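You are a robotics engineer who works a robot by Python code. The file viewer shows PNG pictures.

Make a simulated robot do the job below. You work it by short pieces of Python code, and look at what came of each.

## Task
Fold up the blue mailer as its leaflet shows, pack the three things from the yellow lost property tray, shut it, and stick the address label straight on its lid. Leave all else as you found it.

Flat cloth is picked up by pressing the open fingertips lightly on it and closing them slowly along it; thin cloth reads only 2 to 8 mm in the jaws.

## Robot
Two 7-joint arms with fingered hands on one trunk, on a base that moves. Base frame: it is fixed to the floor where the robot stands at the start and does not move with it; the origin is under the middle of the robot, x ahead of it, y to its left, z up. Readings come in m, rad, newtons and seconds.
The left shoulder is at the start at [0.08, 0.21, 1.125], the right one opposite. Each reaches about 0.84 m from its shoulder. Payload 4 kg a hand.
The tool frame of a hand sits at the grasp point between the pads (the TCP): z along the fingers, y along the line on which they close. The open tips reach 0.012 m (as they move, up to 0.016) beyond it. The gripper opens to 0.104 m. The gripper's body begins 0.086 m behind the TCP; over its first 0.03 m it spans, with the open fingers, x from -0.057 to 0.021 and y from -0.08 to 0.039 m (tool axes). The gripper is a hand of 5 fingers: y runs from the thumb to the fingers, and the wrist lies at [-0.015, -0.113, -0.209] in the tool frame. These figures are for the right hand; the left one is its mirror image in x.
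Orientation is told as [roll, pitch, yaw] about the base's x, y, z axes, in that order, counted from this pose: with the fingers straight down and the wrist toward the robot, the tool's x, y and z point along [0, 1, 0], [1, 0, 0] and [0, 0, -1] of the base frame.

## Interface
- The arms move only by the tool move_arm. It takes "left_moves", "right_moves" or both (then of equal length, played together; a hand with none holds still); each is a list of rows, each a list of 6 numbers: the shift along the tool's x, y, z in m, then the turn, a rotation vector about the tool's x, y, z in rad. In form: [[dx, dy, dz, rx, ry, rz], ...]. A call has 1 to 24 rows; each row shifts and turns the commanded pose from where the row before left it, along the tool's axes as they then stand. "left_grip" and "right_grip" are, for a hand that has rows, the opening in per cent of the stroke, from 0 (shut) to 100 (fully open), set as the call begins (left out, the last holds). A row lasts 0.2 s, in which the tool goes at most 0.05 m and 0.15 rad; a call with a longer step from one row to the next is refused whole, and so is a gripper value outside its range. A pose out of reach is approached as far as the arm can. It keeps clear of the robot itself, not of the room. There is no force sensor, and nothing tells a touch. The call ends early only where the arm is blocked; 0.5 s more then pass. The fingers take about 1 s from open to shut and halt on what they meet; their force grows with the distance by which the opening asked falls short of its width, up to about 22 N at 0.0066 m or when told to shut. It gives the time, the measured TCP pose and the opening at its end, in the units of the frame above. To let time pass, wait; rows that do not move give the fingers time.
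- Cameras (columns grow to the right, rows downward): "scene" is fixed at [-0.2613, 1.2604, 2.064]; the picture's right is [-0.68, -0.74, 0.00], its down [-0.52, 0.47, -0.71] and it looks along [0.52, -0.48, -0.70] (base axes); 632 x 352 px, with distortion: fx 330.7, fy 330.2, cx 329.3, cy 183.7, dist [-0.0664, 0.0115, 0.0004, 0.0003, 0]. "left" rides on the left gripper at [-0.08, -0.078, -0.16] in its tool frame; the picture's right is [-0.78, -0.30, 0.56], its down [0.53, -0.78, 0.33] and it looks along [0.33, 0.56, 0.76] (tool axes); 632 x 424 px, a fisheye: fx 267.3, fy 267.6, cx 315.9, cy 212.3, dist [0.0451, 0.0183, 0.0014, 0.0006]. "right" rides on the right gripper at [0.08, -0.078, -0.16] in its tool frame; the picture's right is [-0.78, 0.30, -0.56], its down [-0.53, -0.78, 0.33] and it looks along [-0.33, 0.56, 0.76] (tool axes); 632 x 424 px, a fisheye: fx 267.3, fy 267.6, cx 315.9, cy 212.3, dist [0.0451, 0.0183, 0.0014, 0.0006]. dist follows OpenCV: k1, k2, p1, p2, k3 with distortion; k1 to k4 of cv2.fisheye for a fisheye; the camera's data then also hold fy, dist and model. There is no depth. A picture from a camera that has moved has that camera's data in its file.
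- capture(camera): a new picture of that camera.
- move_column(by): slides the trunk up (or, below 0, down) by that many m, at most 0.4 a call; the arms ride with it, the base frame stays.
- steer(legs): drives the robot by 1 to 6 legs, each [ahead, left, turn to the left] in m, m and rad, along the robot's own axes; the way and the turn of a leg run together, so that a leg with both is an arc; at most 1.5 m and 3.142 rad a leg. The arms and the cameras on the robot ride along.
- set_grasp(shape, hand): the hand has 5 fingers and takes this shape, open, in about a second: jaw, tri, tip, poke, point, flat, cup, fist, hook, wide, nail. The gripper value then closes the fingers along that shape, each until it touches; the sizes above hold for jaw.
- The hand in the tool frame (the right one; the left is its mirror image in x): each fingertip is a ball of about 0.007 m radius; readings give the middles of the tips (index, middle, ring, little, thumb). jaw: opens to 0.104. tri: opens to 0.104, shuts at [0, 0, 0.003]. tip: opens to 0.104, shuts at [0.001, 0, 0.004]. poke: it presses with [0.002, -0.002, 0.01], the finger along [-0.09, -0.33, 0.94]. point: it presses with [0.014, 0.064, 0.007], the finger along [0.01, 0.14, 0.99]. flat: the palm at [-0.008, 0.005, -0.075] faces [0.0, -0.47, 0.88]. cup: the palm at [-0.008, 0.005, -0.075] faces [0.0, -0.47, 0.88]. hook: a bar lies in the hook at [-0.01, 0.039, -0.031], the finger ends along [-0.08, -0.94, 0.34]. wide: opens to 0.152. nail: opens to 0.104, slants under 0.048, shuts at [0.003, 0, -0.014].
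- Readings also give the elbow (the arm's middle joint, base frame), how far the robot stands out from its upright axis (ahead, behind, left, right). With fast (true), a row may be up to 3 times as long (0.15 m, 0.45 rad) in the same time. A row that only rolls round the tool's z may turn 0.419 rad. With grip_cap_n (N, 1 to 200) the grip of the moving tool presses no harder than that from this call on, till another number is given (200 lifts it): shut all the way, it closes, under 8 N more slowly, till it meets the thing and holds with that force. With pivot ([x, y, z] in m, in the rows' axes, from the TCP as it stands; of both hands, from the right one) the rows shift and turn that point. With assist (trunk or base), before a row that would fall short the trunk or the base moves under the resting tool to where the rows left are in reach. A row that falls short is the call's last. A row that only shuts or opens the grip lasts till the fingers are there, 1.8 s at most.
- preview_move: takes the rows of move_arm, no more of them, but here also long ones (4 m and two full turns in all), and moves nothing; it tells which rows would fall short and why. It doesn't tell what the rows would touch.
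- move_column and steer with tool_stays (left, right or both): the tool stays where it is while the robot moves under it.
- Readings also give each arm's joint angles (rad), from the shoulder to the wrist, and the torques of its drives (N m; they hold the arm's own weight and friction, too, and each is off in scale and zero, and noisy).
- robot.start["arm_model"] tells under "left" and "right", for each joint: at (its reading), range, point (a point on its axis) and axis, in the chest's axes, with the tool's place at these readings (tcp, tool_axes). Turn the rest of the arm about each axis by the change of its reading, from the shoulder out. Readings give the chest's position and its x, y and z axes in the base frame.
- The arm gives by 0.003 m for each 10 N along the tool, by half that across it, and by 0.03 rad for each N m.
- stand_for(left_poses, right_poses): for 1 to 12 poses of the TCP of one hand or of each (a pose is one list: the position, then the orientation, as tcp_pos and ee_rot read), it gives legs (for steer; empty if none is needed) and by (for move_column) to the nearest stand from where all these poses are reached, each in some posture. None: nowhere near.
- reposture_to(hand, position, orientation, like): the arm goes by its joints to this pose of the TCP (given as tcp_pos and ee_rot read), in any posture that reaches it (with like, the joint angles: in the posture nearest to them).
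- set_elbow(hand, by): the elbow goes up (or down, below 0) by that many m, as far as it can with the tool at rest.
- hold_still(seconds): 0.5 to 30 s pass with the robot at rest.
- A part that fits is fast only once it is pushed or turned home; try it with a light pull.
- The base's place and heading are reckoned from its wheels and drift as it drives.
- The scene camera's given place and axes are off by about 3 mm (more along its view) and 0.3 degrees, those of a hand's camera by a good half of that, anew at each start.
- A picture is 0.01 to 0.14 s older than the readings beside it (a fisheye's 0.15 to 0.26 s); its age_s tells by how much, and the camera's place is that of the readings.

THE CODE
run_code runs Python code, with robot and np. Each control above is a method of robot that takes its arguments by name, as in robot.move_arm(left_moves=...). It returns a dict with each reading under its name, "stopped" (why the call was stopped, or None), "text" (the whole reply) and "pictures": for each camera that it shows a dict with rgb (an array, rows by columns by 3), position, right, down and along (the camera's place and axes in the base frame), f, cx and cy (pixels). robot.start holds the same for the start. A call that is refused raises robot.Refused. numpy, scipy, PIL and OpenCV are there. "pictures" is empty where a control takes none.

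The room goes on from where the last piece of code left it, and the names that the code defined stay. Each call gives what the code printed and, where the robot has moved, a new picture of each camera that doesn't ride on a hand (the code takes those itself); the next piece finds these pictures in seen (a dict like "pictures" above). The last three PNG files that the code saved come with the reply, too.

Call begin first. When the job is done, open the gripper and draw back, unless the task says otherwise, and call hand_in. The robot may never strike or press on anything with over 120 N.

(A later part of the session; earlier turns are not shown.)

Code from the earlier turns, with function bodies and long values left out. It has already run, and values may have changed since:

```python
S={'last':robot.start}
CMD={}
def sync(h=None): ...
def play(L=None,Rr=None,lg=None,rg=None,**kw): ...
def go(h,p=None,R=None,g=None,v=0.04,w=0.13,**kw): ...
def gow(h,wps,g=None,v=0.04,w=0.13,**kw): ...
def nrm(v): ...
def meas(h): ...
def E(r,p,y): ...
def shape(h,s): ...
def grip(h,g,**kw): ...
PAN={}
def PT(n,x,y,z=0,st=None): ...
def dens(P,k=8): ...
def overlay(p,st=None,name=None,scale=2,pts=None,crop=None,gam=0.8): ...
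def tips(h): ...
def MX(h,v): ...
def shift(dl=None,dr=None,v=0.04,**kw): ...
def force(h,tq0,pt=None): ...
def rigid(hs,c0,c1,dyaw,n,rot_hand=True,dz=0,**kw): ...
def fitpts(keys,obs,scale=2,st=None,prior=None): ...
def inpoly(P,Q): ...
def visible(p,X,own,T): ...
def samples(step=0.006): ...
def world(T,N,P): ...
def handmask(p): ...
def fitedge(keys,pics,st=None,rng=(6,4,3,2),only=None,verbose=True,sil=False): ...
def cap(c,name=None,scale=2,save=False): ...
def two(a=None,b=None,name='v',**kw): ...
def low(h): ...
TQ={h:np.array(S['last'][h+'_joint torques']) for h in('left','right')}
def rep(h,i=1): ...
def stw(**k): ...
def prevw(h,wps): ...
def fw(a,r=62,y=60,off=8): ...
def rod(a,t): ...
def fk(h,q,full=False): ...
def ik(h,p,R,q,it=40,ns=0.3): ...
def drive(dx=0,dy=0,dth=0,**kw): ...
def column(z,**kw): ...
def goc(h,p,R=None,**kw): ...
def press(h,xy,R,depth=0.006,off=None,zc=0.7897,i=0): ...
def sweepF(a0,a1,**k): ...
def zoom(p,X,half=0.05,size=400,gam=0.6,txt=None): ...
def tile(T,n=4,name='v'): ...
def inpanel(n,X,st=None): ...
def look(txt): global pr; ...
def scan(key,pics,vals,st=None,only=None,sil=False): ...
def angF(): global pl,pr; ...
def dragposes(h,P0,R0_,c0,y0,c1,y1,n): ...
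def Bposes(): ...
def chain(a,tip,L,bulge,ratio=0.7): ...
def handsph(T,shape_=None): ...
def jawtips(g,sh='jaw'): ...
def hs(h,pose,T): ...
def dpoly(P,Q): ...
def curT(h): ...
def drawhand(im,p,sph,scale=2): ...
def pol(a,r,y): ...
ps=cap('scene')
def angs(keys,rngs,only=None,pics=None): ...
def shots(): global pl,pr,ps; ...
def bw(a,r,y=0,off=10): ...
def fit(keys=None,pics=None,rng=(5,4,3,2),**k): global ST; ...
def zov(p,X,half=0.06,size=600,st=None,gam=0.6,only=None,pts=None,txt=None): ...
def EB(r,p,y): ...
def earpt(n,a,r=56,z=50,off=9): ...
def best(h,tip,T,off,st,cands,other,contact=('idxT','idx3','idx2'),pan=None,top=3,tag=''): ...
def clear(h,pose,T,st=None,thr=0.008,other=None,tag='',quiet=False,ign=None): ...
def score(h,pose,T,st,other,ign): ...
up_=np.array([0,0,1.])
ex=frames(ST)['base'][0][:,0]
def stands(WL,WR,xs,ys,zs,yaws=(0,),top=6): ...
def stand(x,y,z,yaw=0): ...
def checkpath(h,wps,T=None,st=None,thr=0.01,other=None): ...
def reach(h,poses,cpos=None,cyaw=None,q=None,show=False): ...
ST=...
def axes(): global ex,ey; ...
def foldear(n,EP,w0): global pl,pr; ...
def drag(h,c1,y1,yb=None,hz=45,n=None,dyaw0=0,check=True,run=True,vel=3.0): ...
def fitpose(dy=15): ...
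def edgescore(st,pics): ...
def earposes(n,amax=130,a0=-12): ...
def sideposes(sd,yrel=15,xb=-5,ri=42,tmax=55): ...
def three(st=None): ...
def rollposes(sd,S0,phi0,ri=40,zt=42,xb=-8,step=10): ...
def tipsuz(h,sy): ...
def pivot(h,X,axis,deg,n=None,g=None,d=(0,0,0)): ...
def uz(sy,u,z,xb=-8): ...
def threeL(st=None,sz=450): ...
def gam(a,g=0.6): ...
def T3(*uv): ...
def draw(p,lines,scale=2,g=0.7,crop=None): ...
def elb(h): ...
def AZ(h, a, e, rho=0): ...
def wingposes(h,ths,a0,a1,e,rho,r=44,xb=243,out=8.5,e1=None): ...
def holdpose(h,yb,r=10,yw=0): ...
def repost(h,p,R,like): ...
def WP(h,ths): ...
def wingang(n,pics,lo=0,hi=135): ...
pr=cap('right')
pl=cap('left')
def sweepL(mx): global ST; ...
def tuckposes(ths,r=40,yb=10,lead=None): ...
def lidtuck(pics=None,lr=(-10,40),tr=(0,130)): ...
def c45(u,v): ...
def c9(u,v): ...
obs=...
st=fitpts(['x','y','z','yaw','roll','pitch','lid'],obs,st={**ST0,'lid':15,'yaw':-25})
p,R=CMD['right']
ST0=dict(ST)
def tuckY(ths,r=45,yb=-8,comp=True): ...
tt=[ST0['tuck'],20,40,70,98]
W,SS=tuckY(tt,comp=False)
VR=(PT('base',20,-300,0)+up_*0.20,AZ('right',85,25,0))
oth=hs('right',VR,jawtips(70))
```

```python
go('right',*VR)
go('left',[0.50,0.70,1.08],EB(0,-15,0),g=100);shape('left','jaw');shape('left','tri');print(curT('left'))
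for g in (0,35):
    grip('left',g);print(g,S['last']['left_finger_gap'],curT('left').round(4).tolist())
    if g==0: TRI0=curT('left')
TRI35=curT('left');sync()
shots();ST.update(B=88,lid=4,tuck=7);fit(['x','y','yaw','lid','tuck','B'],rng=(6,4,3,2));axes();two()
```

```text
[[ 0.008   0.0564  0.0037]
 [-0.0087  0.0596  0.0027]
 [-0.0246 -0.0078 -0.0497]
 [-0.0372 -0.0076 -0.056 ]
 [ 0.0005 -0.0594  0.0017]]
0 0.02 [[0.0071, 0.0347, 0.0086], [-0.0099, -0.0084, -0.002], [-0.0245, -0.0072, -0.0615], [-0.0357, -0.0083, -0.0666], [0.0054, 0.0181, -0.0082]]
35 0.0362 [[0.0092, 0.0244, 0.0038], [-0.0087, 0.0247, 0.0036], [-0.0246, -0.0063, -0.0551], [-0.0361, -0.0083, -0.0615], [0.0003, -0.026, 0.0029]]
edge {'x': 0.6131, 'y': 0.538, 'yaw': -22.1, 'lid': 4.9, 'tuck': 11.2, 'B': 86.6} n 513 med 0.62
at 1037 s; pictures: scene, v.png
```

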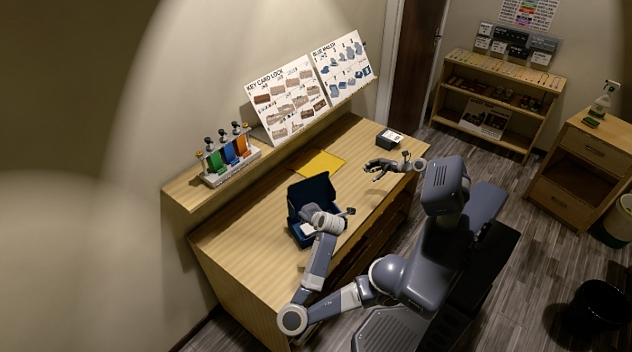

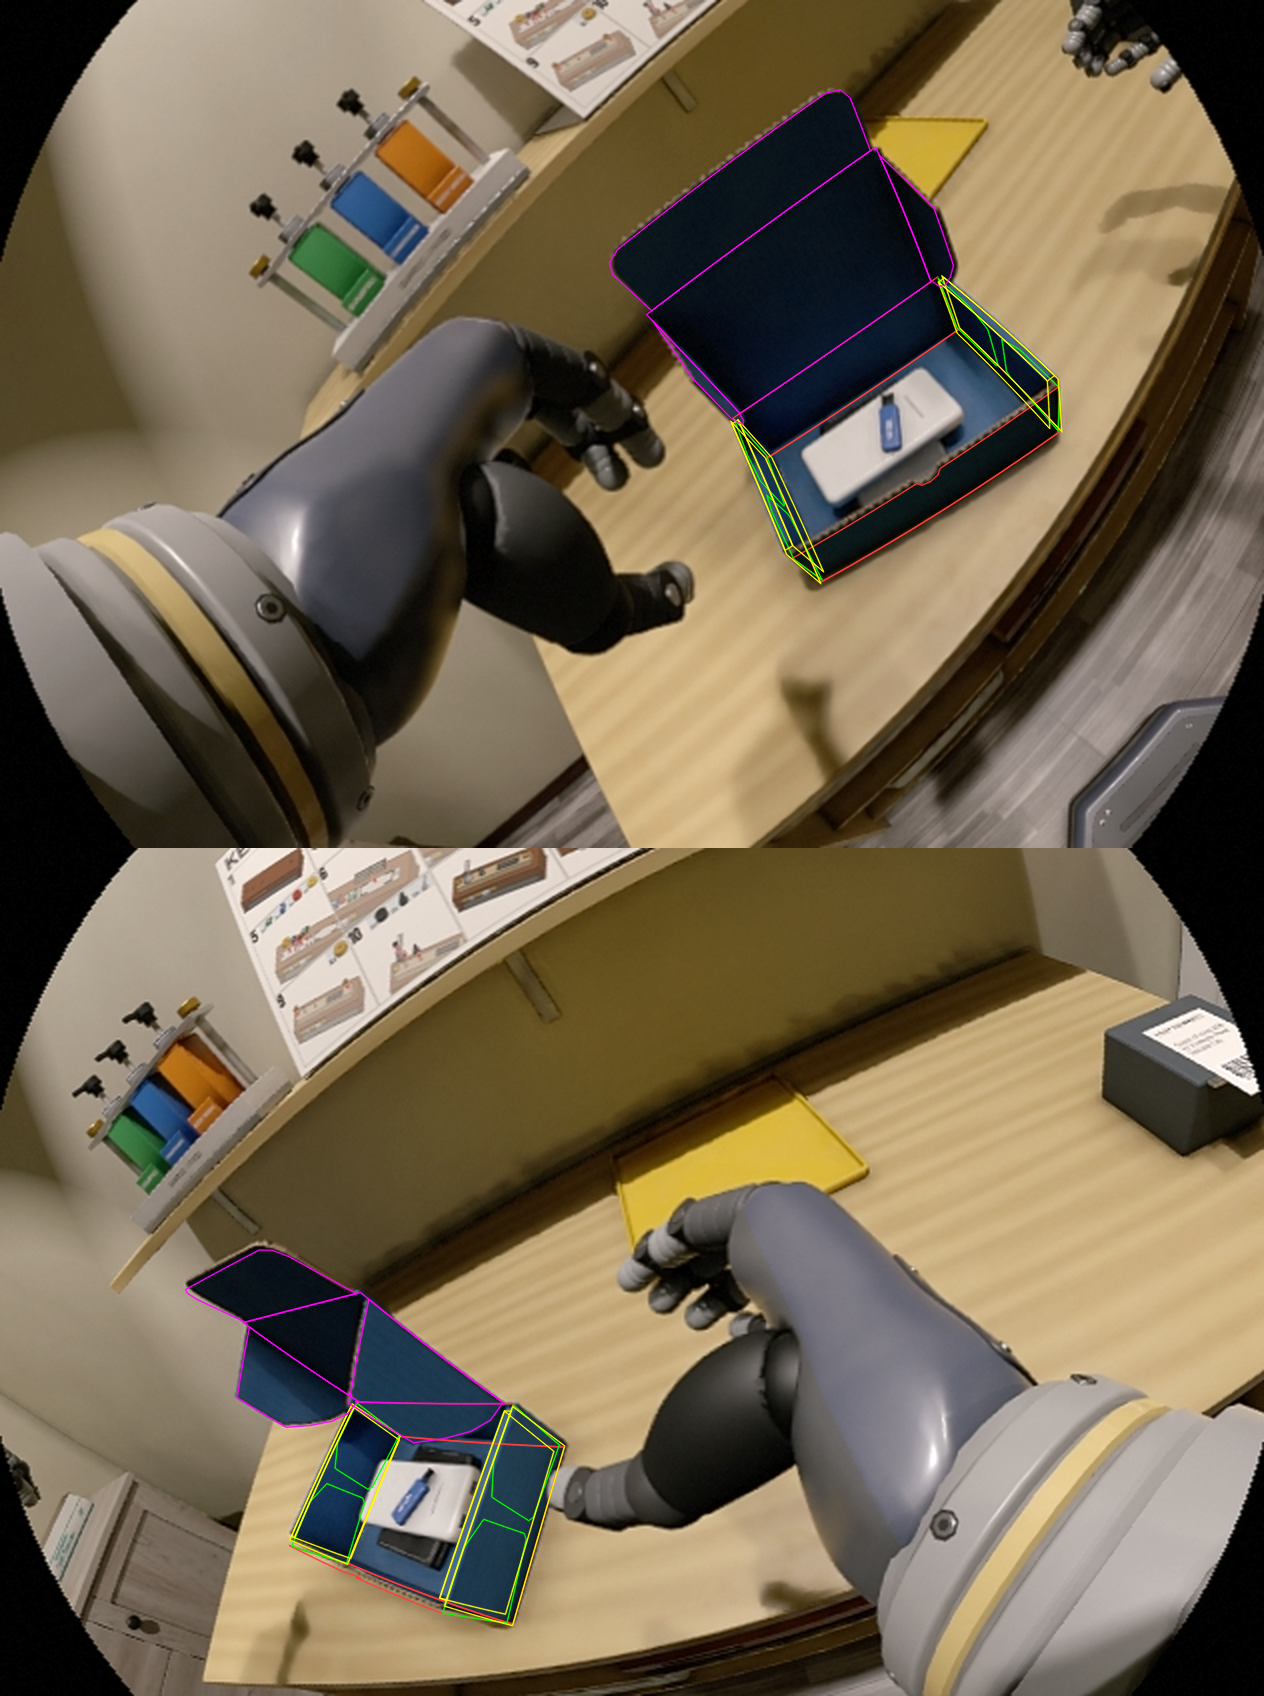

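```python
grip('left',100);shape('left','tip');grip('left',35);print(curT('left')[[0,1,4]])
fit(['x','y','yaw','lid','tuck'],[pl]);axes();ST0=dict(ST)
W,SS=tuckY([ST0['tuck']],yb=0);G=W[0]
wl=[(G[0]-G[1][:,2]*0.05-ex*0.07+up_*0.01,G[1]),(G[0]-G[1][:,2]*0.05,G[1])]
checkpath('left',wl+[G],thr=0.02);prevw('left',wl+tuckY([ST0['tuck'],30,60,98],yb=0)[0])
gow('left',wl[:1]);goc('left',*wl[1]);go('left',*G,v=0.012);TQ['left']=np.array(S['last']['left_joint torques'])
shots();a=overlay(pr,scale=1)
grip('left',0);rep('left');print(S['last']['left_finger_gap'],curT('left')[[0,4]])
def step(ths,show=True):
    W,SS=tuckY(ths,yb=0);play(L=W);rep('left');shots()
    ST.update(lid=SS[-1]['lid'],tuck=SS[-1]['tuck']);lidtuck(lr=(-15,25),tr=(max(0,ths[-1]-35),ths[-1]+25))
    print([inpanel('tuck',t).round(1) for t in tips('left')[[0,4]]])
step(np.arange(ST0['tuck']+1,26,1.));two()
```

```text
[[ 0.0004  0.0245  0.0033]
 [-0.0092 -0.0042 -0.0469]
 [ 0.0001 -0.026   0.0028]]
edge {'x': 0.6127, 'y': 0.5377, 'yaw': -23.1, 'lid': 10.0, 'tuck': 10.6} n 159 med 0.32
left path {'tuck': ('mid2', 8, 15)}
left every row is in reach
l cmd [0.6579 0.5184 1.0492] err [ 2.  -0.7  0.5] tipz [1050.9 1101.6 1107.6 1112.8 1049. ] F [ 0.2  1.2 -1. ]
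0.0093 [[0.0025 0.0129 0.0028]
 [0.0015 0.0013 0.0011]]
l cmd [0.6717 0.5125 1.0403] err [ 0.5 -1.   6.6] tipz [1050.1 1098.6 1104.  1108.5 1048.6] F [ 3.1 -1.8  9.7]
edge {'x': 0.6144, 'y': 0.5334, 'yaw': -23.0, 'lid': 5.7, 'tuck': 31.7} n 362 med 0.51
[array([334.9,   1.4, -26.4]), array([340.1,   1.5, -16. ])]
at 1057 s; pictures: scene, v.png
```

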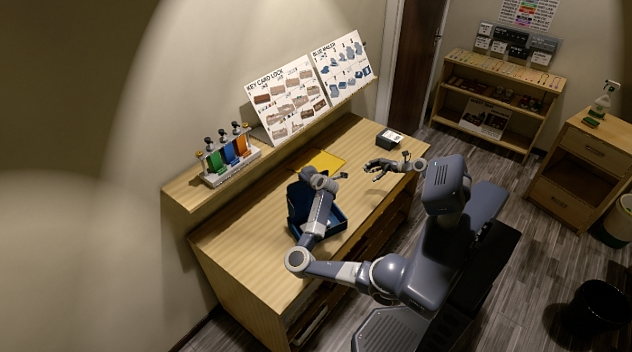

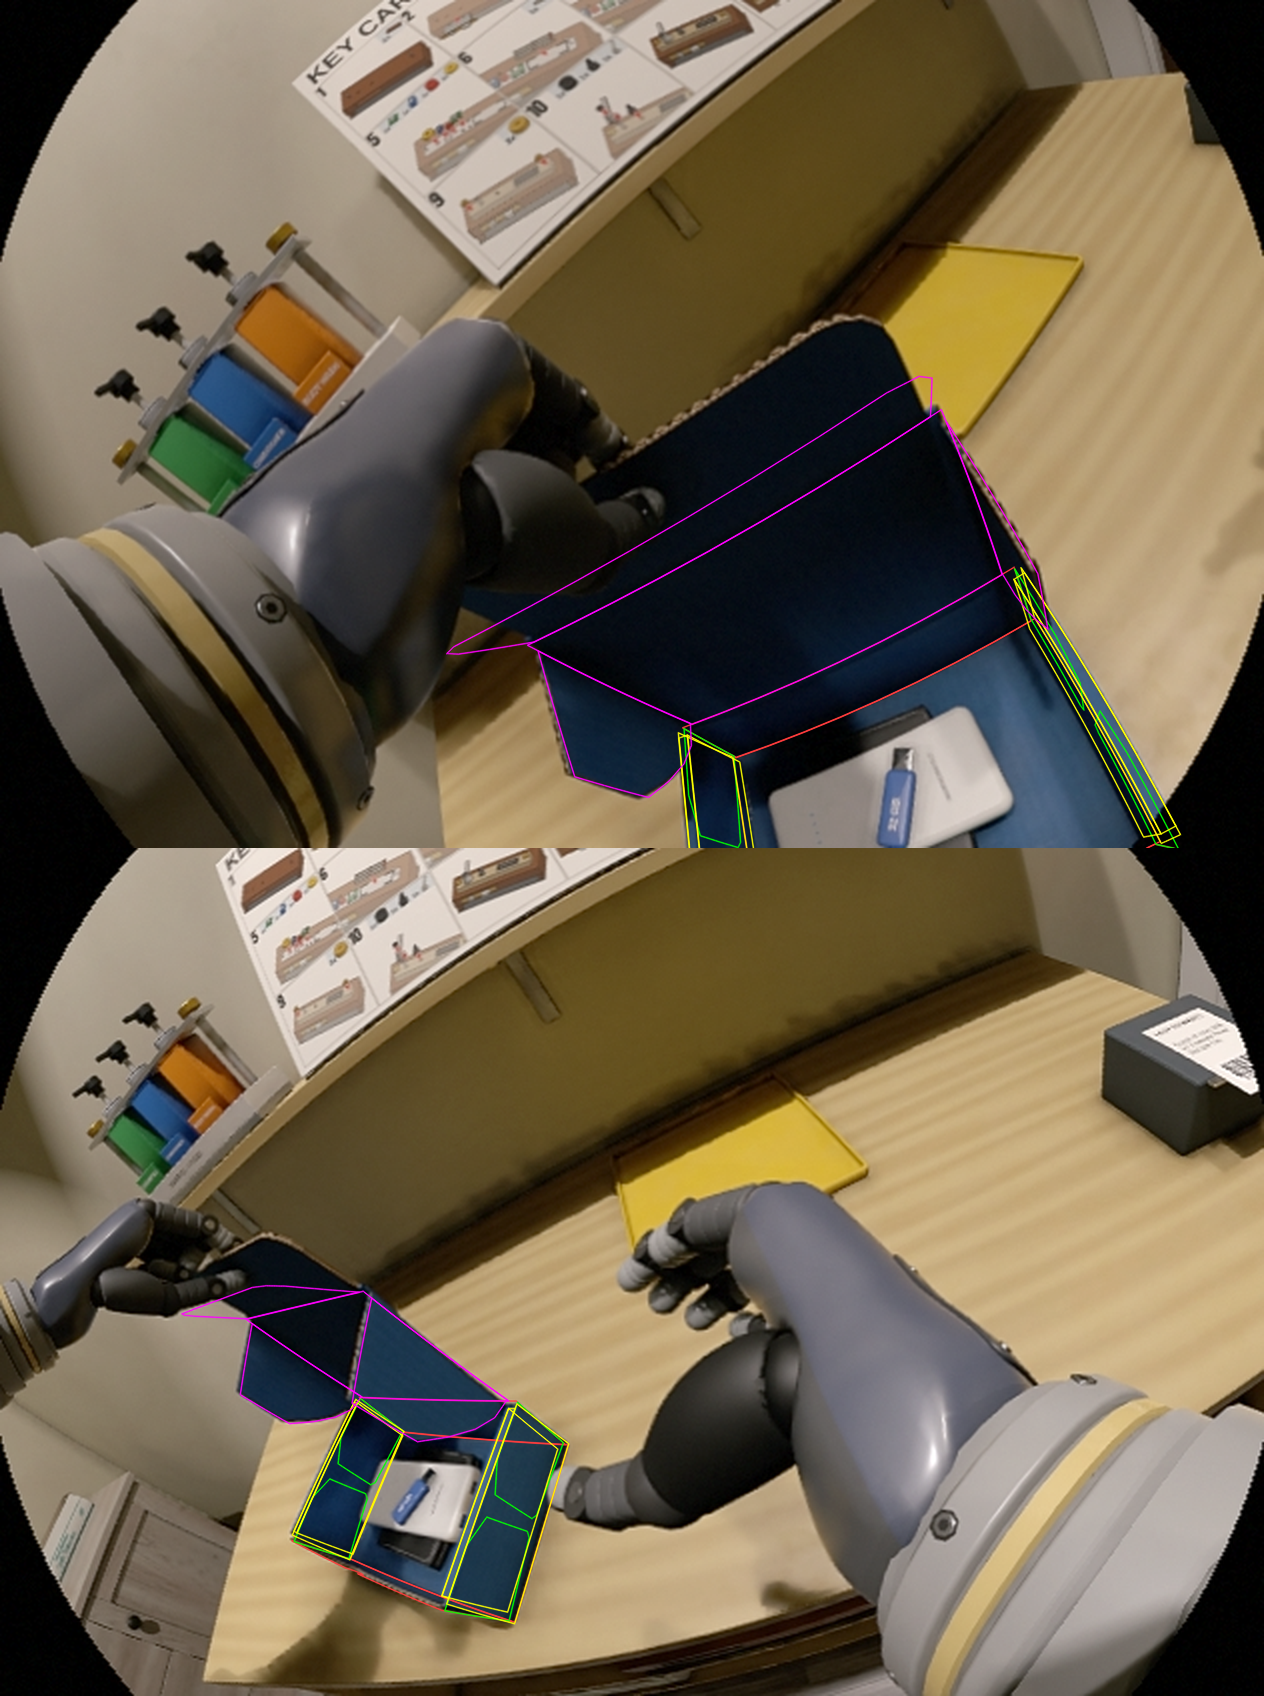

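```python
def pinch(h='left'): t=tips(h);return (t[0]+t[4])/2
def state():
    shots();ST['lid']=scan('lid',[pl,pr],np.arange(-15,35,1.),only=['lid','wL','wR'])
    def tk():
        L=inpanel('lid',pinch());ST['tuck']=float(np.degrees(np.arctan2(L[2],L[0]-297.4)));return np.hypot(L[2],L[0]-297.4)
    tk();fit(['x','y','yaw','lid'],rng=(3,2,2));axes();r=tk();print('tuck %.1f r %.1f'%(ST['tuck'],r),'F',force('left',TQ['left']).round(1),'err',((meas('left')[0]-CMD['left'][0])*1000).round(1));return r
state()
go('left',CMD['left'][0]+up_*0.005,v=0.003);r_=state();print(curT('left')[[0,4]])
OFF=MX('left',(curT('left')[0]+curT('left')[4])/2);ST0=dict(ST)
def tpose(th,lid,ld,push,r=None):
    st={**ST0,'tuck':th,'lid':lid};X=PT('tuck',297.4+(r or r_),0,0,st);H=PT('lid',148.4,0,0,st)
    R=EB(0,-(th+ld+lid+ST0['B']-90),0);return (X+nrm(H-X)*push/1000-R@OFF,R)
gow('left',[tpose(12,9,12,3),tpose(18,11,20,5)],v=0.003,w=0.03);state();two()
```

```text
edge {'x': 0.6148, 'y': 0.5337, 'yaw': -23.1, 'lid': 5.9} n 363 med 0.62
tuck 3.6 r 45.4 F [ 1.8 -1.2  8.2] err [ 0.4 -1.   6.6]
edge {'x': 0.6149, 'y': 0.5339, 'yaw': -23.1, 'lid': 6.1} n 374 med 0.53
tuck 2.0 r 47.1 F [ 0.4 -2.   2. ] err [ 1.6 -0.   3.4]
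[[ 0.001   0.0138  0.0029]
 [ 0.0011  0.0019 -0.0009]]
edge {'x': 0.6157, 'y': 0.5339, 'yaw': -23.3, 'lid': 12.3} n 273 med 0.59
tuck 10.0 r 45.8 F [ 5.8 -1.6  6.1] err [1.2 1.1 5.4]
at 1063 s; pictures: scene, v.png
```

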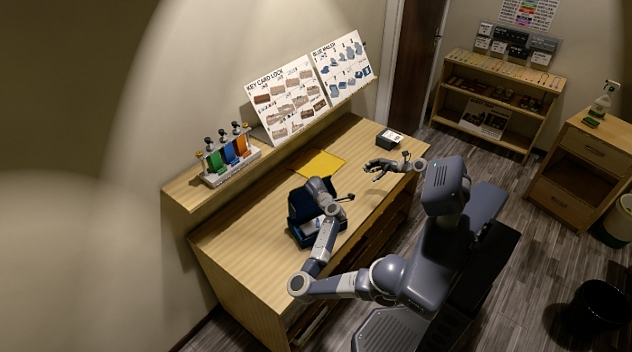

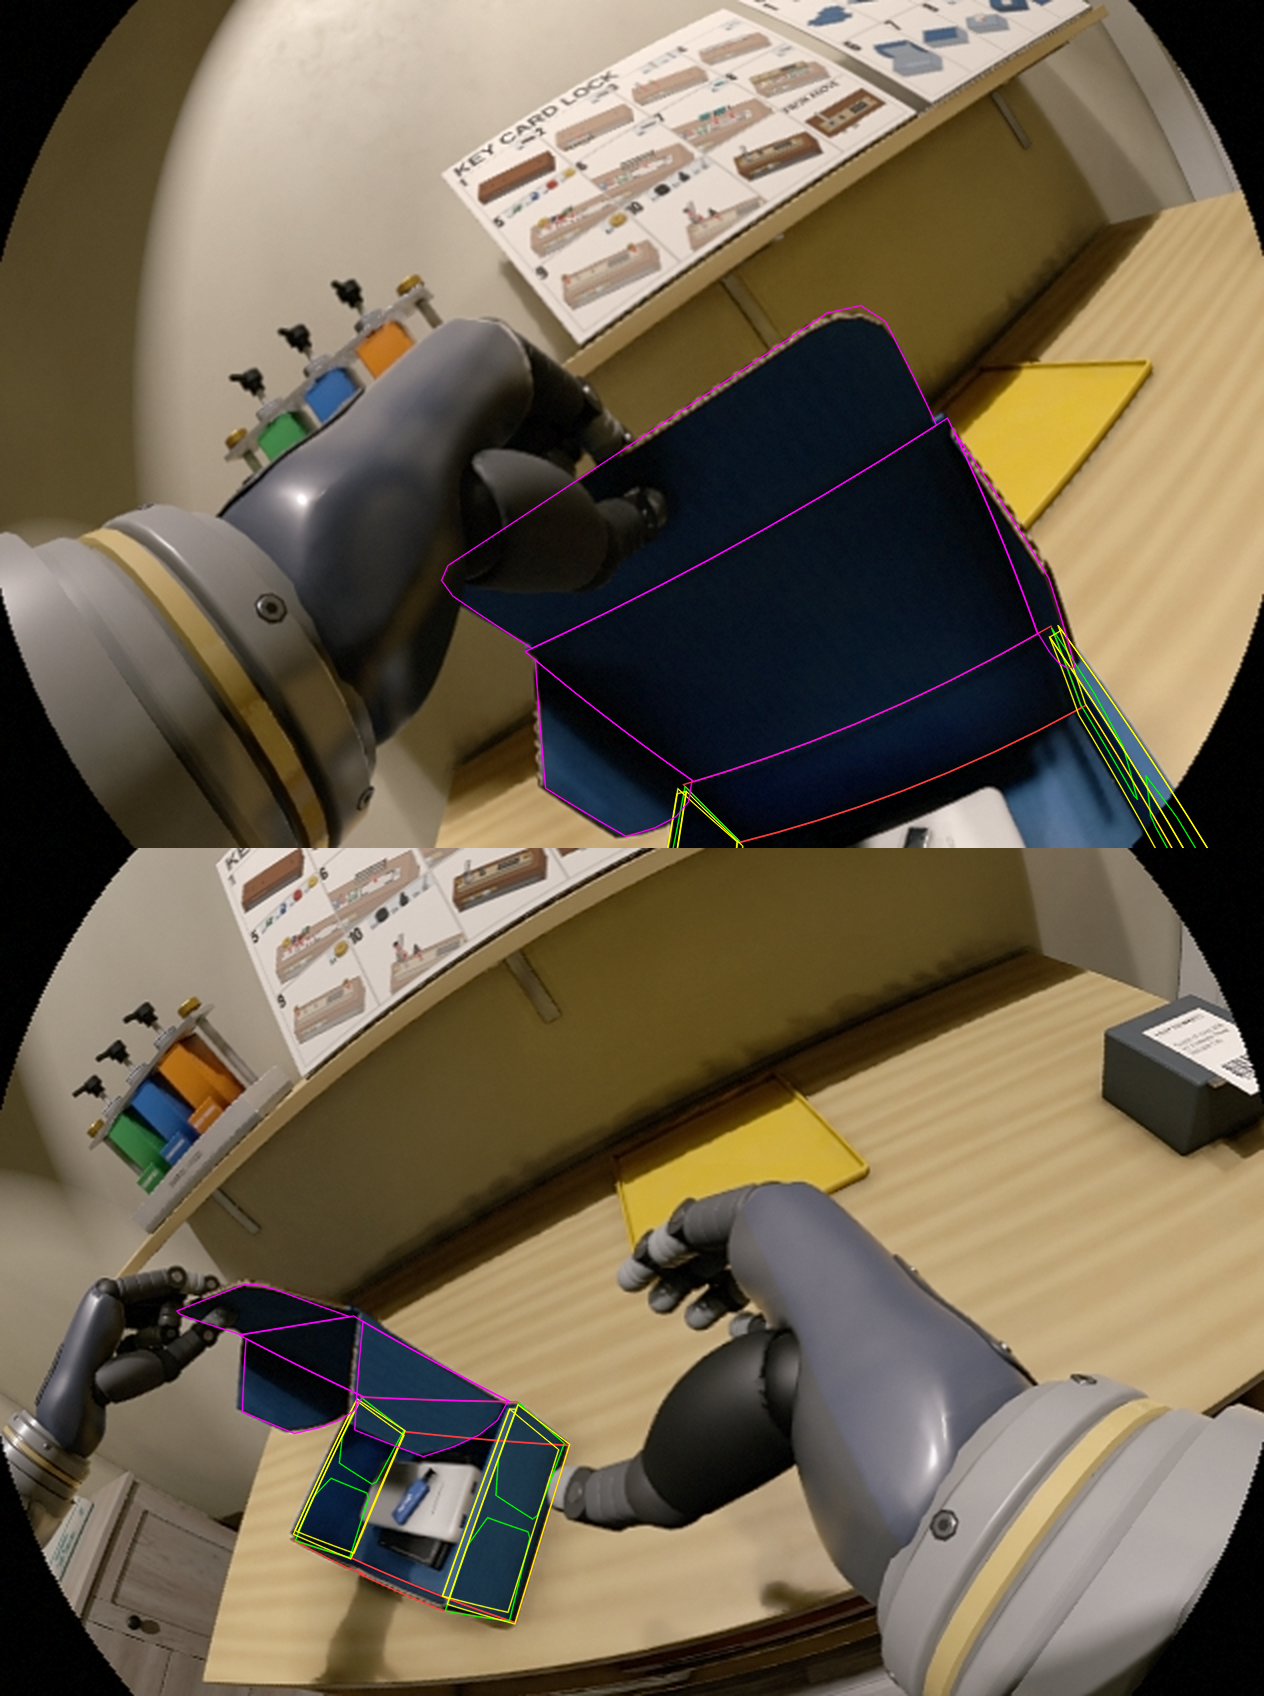

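```python
r_=46
gow('left',[tpose(25,8,16,9)],v=0.002,w=0.03);r=state()
if ST['tuck']>14 and r>40:
    gow('left',[tpose(32,6,13,9),tpose(40,4,10,8)],v=0.002,w=0.03);r=state()
two()
```

```text
edge {'x': 0.6108, 'y': 0.5336, 'yaw': -22.5, 'lid': 6.7} n 317 med 0.47
tuck 23.6 r 45.5 F [ 7.5 -2.4 12.4] err [-0.6  1.2  8.3]
edge {'x': 0.6127, 'y': 0.534, 'yaw': -21.1, 'lid': 5.6} n 331 med 0.64
tuck 28.8 r 45.0 F [11.9 -4.6 14.7] err [-1.3  2.1 10.1]
at 1066 s; pictures: scene, v.png
```

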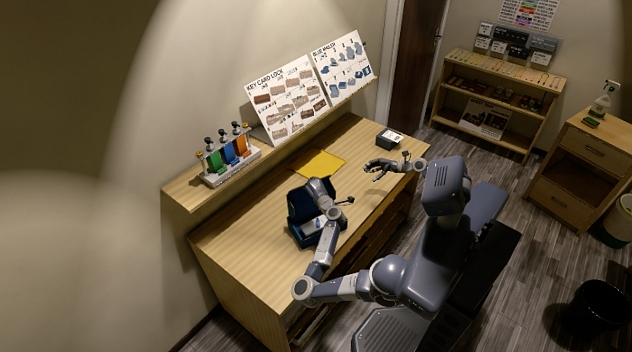

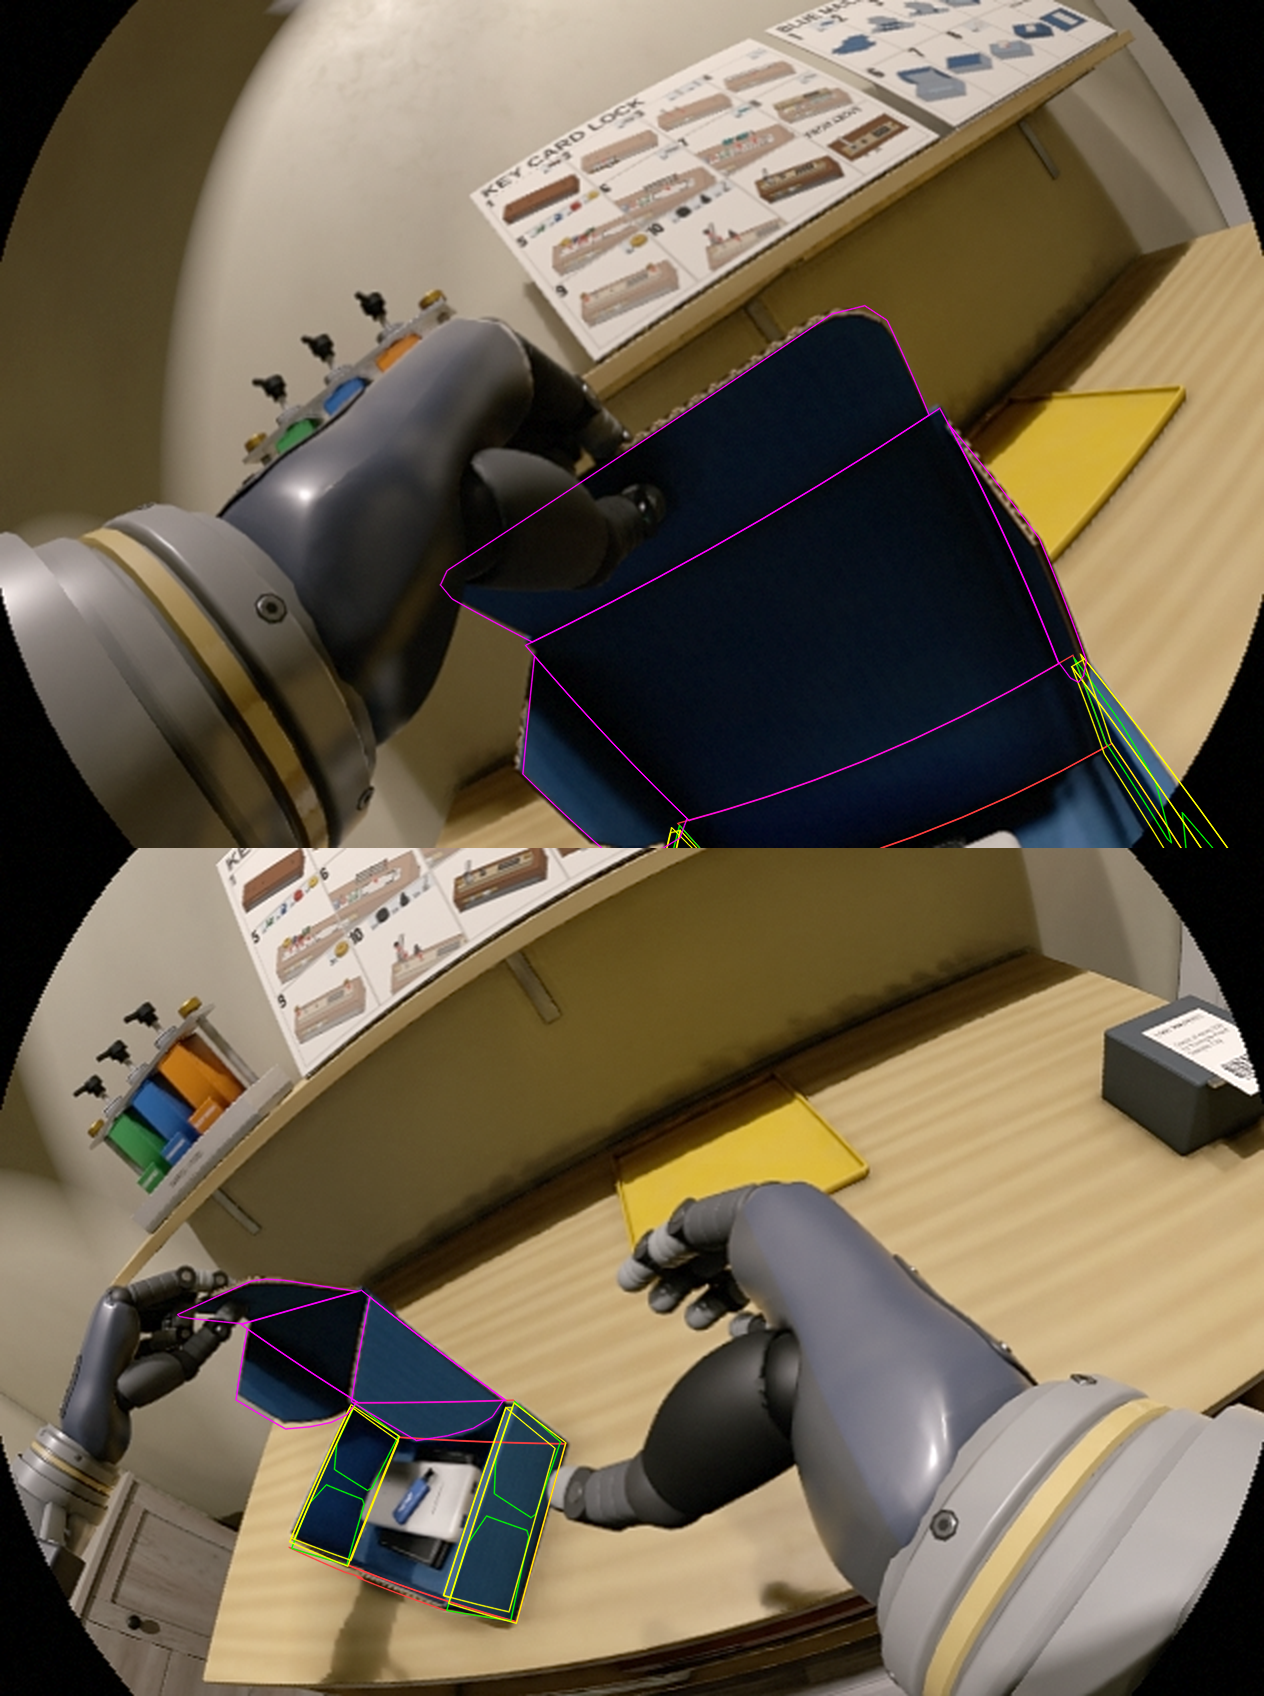

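```python
r_=45
for th,lid,ld,pu in ((50,2,6,9),(62,0,3,8),(78,-2,-2,7)):
    gow('left',[tpose(th,lid,ld,pu)],v=0.002,w=0.03);r=state()
    if r<38 or ST['tuck']<th-25 or np.hypot(ST['x']-ST0['x'],ST['y']-ST0['y'])>0.012: print('halt');break
print(elb('left'));two()
```

```text
edge {'x': 0.6106, 'y': 0.5328, 'yaw': -22.2, 'lid': -1.5} n 317 med 0.42
tuck 59.8 r 45.9 F [13.4 -6.2  7.8] err [0.9 1.5 5.6]
edge {'x': 0.6108, 'y': 0.5342, 'yaw': -22.1, 'lid': -3.6} n 305 med 0.52
tuck 70.9 r 46.6 F [ 20.5 -10.9   8.3] err [0.8 0.9 4.8]
edge {'x': 0.6128, 'y': 0.5339, 'yaw': -21.8, 'lid': -4.0} n 310 med 0.69
tuck 85.1 r 46.6 F [ 24.6 -14.5   9.4] err [-0.5  1.   3.4]
[0.3042 0.8822 0.9205]
at 1072 s; pictures: scene, v.png
```

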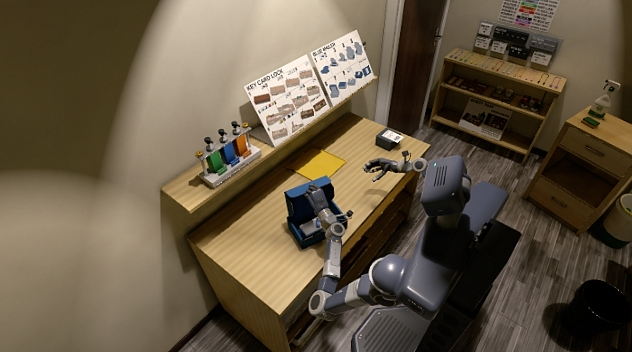

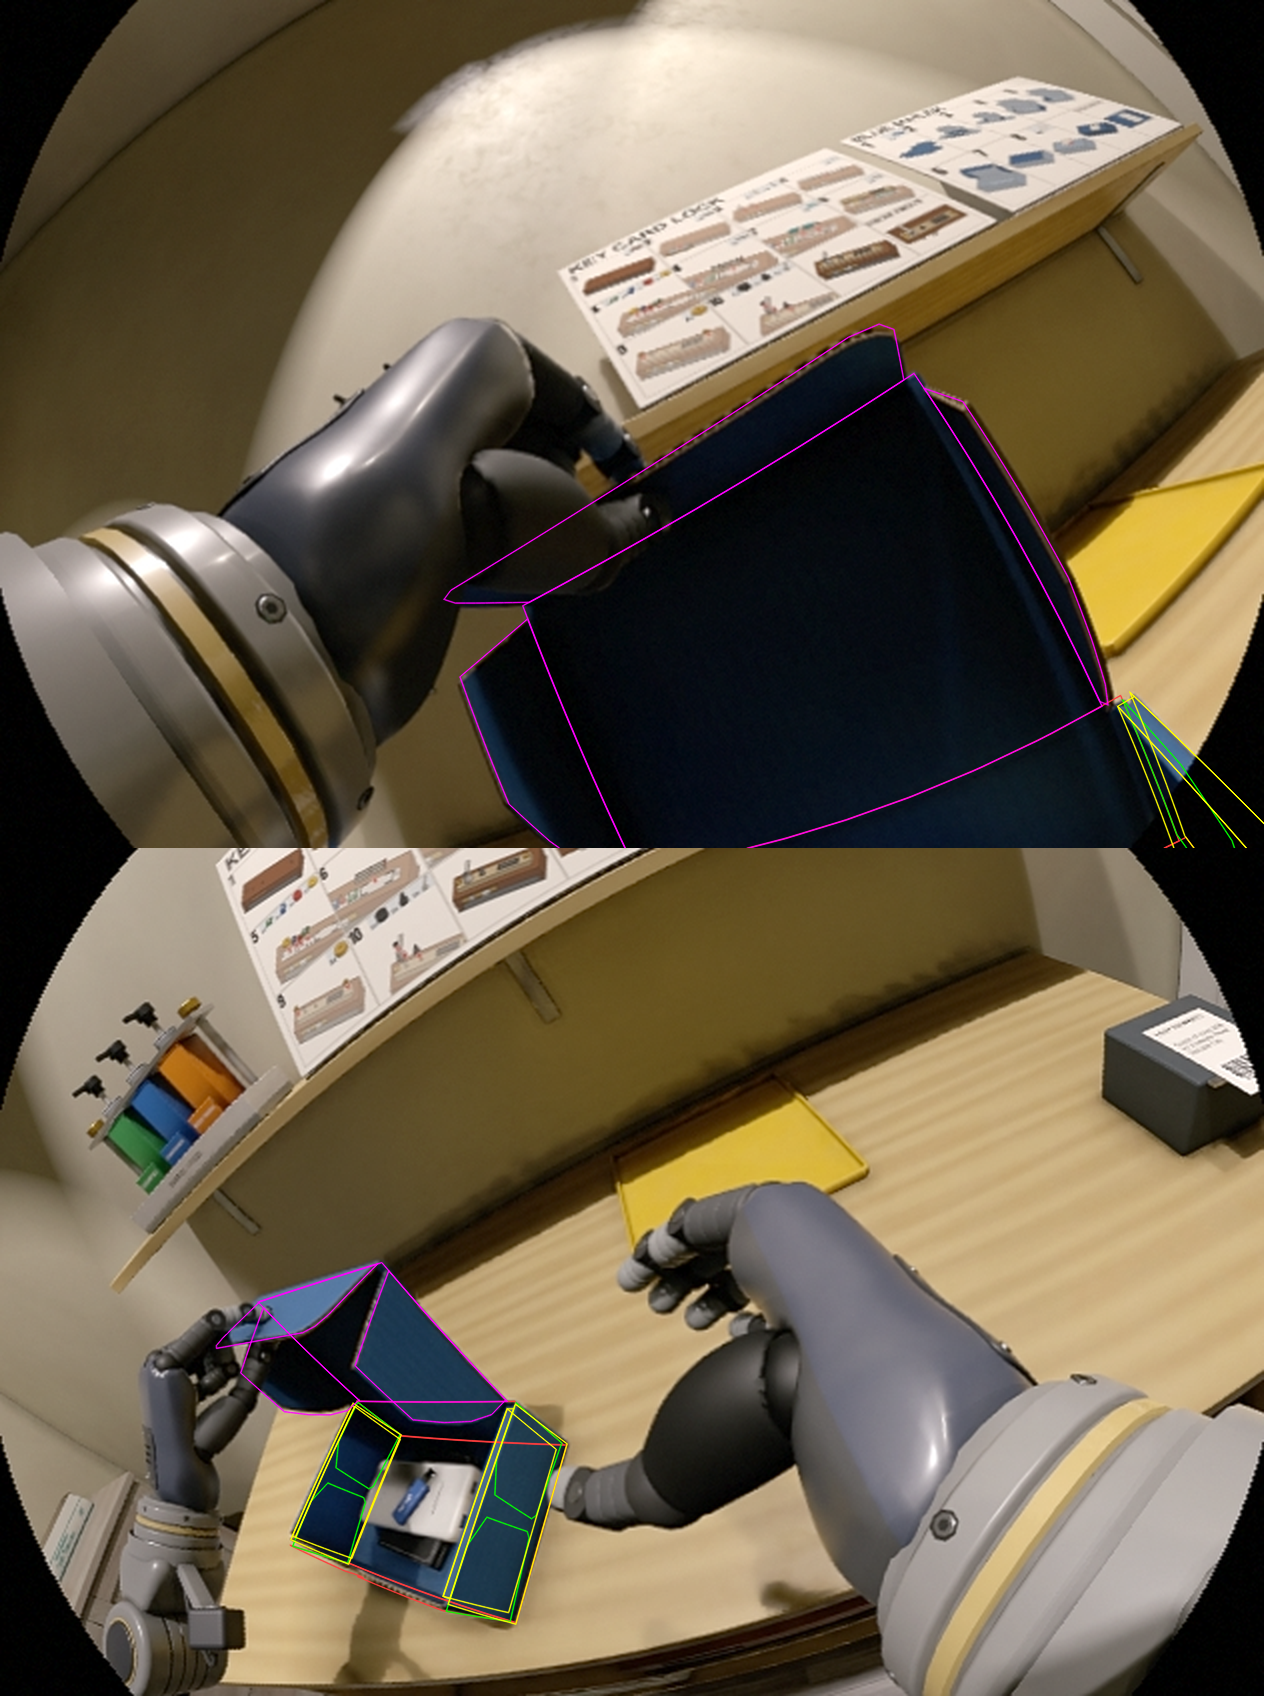

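```python
gow('left',[tpose(87,-3,-2,6.5)],v=0.002,w=0.03);state()
gow('left',[tpose(75,0,0,3),tpose(64,3,0,0)],v=0.004,w=0.04);state()
grip('left',40);p,R=CMD['left'];go('left',p-R[:,2]*0.05,v=0.015);sync('left')
go('left',[0.47,0.66,1.07],EB(0,-25,0));shots()
ST['tuck']=scan('tuck',[pl,pr],np.arange(45,90,1.));fit(['x','y','yaw','lid','tuck','B','F']);axes();two()
```

```text
edge {'x': 0.6125, 'y': 0.5348, 'yaw': -21.4, 'lid': -8.0} n 326 med 0.74
tuck 96.7 r 53.4 F [ 20.1 -12.    8. ] err [1.1 1.2 3.1]
edge {'x': 0.6169, 'y': 0.5337, 'yaw': -23.8, 'lid': 0.6} n 330 med 0.6
tuck 69.8 r 51.7 F [ 22.3 -11.1   3.4] err [1.6 0.1 1.6]
edge {'x': 0.6103, 'y': 0.5372, 'yaw': -23.1, 'lid': 2.3, 'tuck': 68.2, 'B': 83.0, 'F': 92.6} n 529 med 0.29
at 1082 s; pictures: scene, v.png
```

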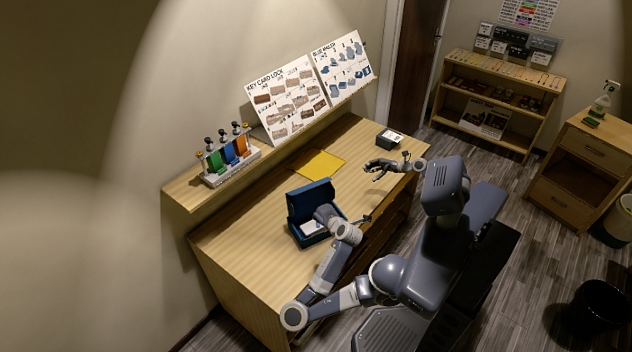

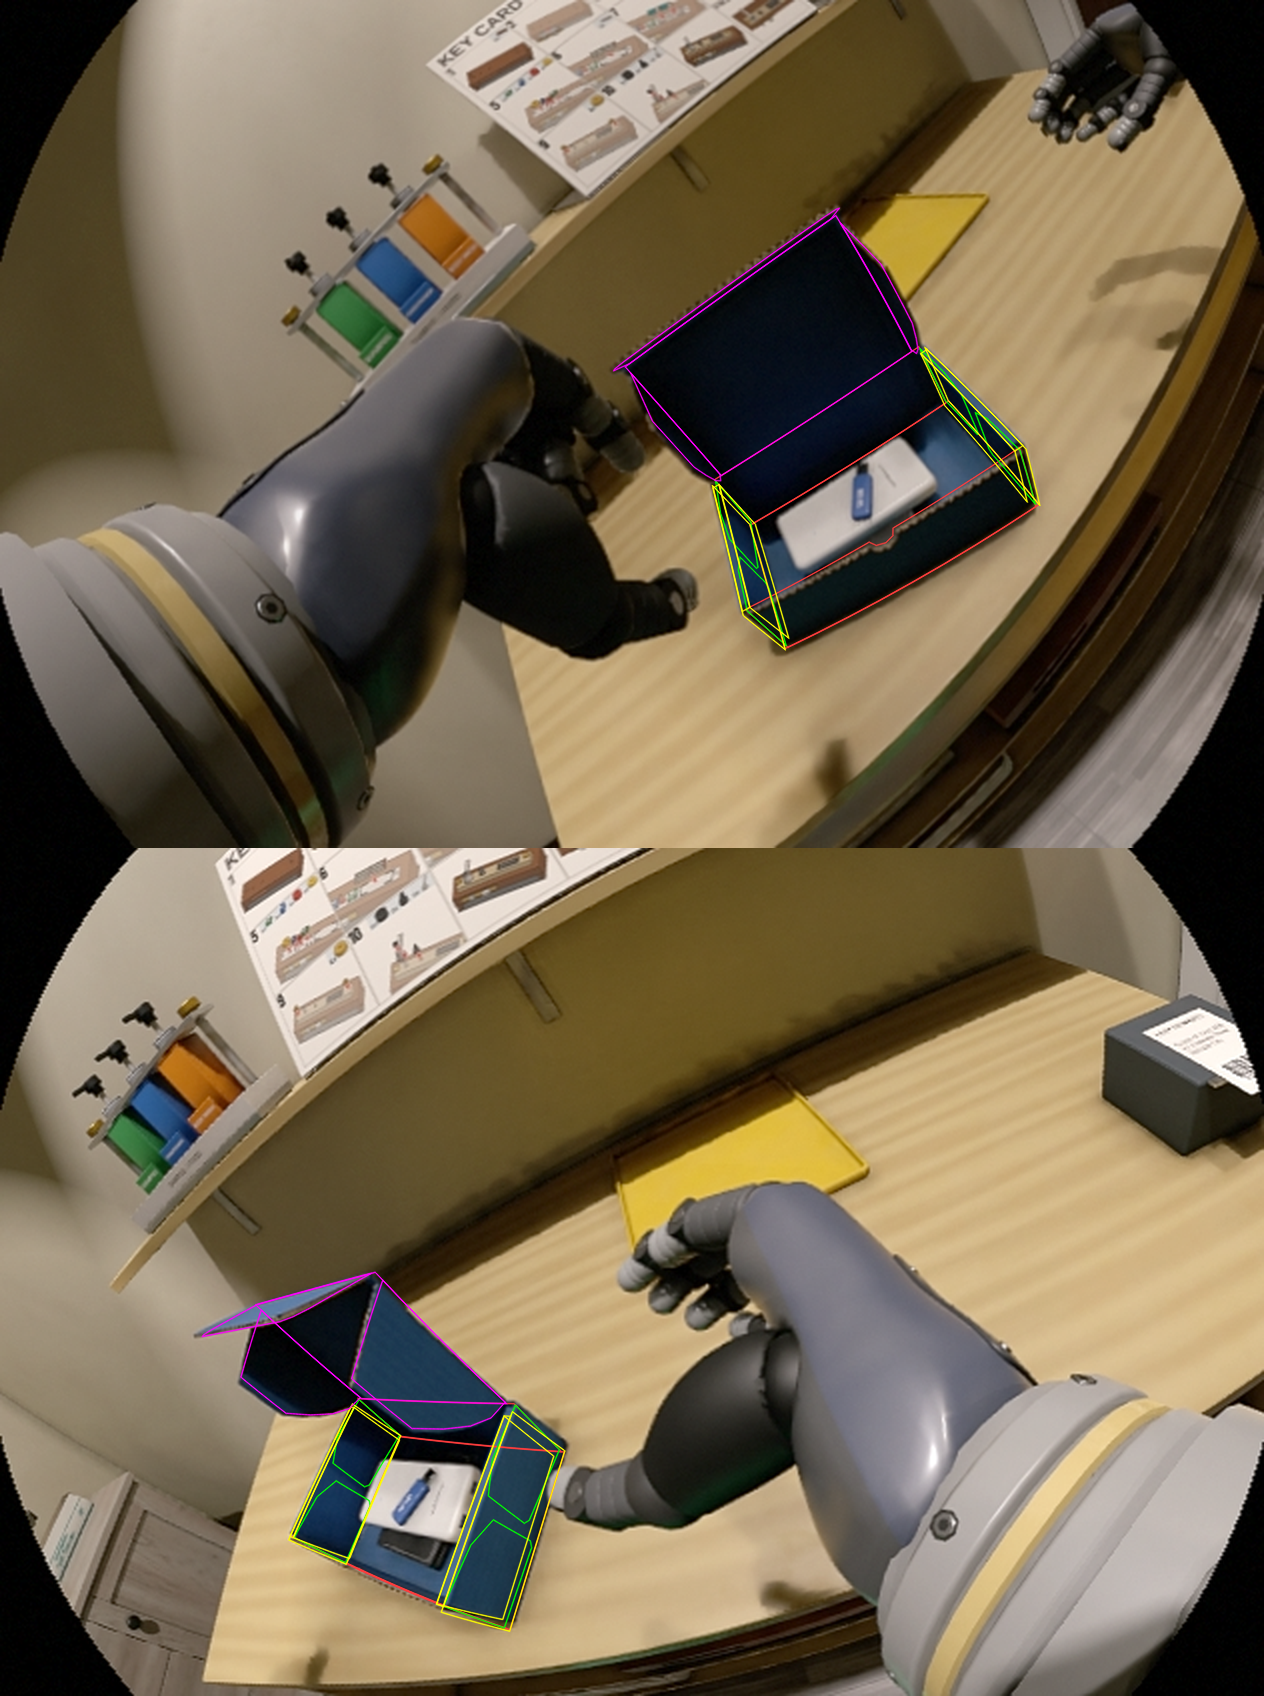

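```python
w=[(PT('base',70,-215,0)+up_*0.12,AZ('right',95,35,0))]
checkpath('right',w,thr=0.03);prevw('right',w)
goc('right',*w[0]);pr=cap('right');ST.update(B=87,F=87)
fit(['x','y','yaw','lid'],[pr]);fit(['x','y','yaw','lid','B','F','tuck'],[pr],rng=(3,2,2));axes()
tile([zoom(pr,PT('base',76,-117,50),0.05,600,0.5),zoom(pr,PT('base',-76,-117,50),0.05,600,0.5),zov(pr,PT('base',76,-117,50),0.05,600,gam=0.5),zov(pr,PT('base',-76,-117,50),0.05,600,gam=0.5)],2)
overlay(pr,name='v2');print(PAN['SR']['poly'],PAN['eBR']['poly'])
```

```text
right path {}
right every row is in reach
edge {'x': 0.6148, 'y': 0.5339, 'yaw': -23.0, 'lid': 0.7} n 333 med 0.27
edge {'x': 0.6148, 'y': 0.5338, 'yaw': -22.9, 'lid': -0.9, 'B': 88.0, 'F': 87.1, 'tuck': 62.4} n 360 med 0.24
[[ 0.0775 -0.12  ]
 [ 0.0775 -0.193 ]
 [-0.0775 -0.193 ]
 [-0.0775 -0.12  ]] [[ 0.08   -0.117 ]
 [ 0.08   -0.184 ]
 [ 0.084  -0.1885]
 [ 0.131  -0.1885]
 [ 0.143  -0.164 ]
 [ 0.1465 -0.117 ]]
at 1085 s; pictures: scene, v.png, v2.png
```

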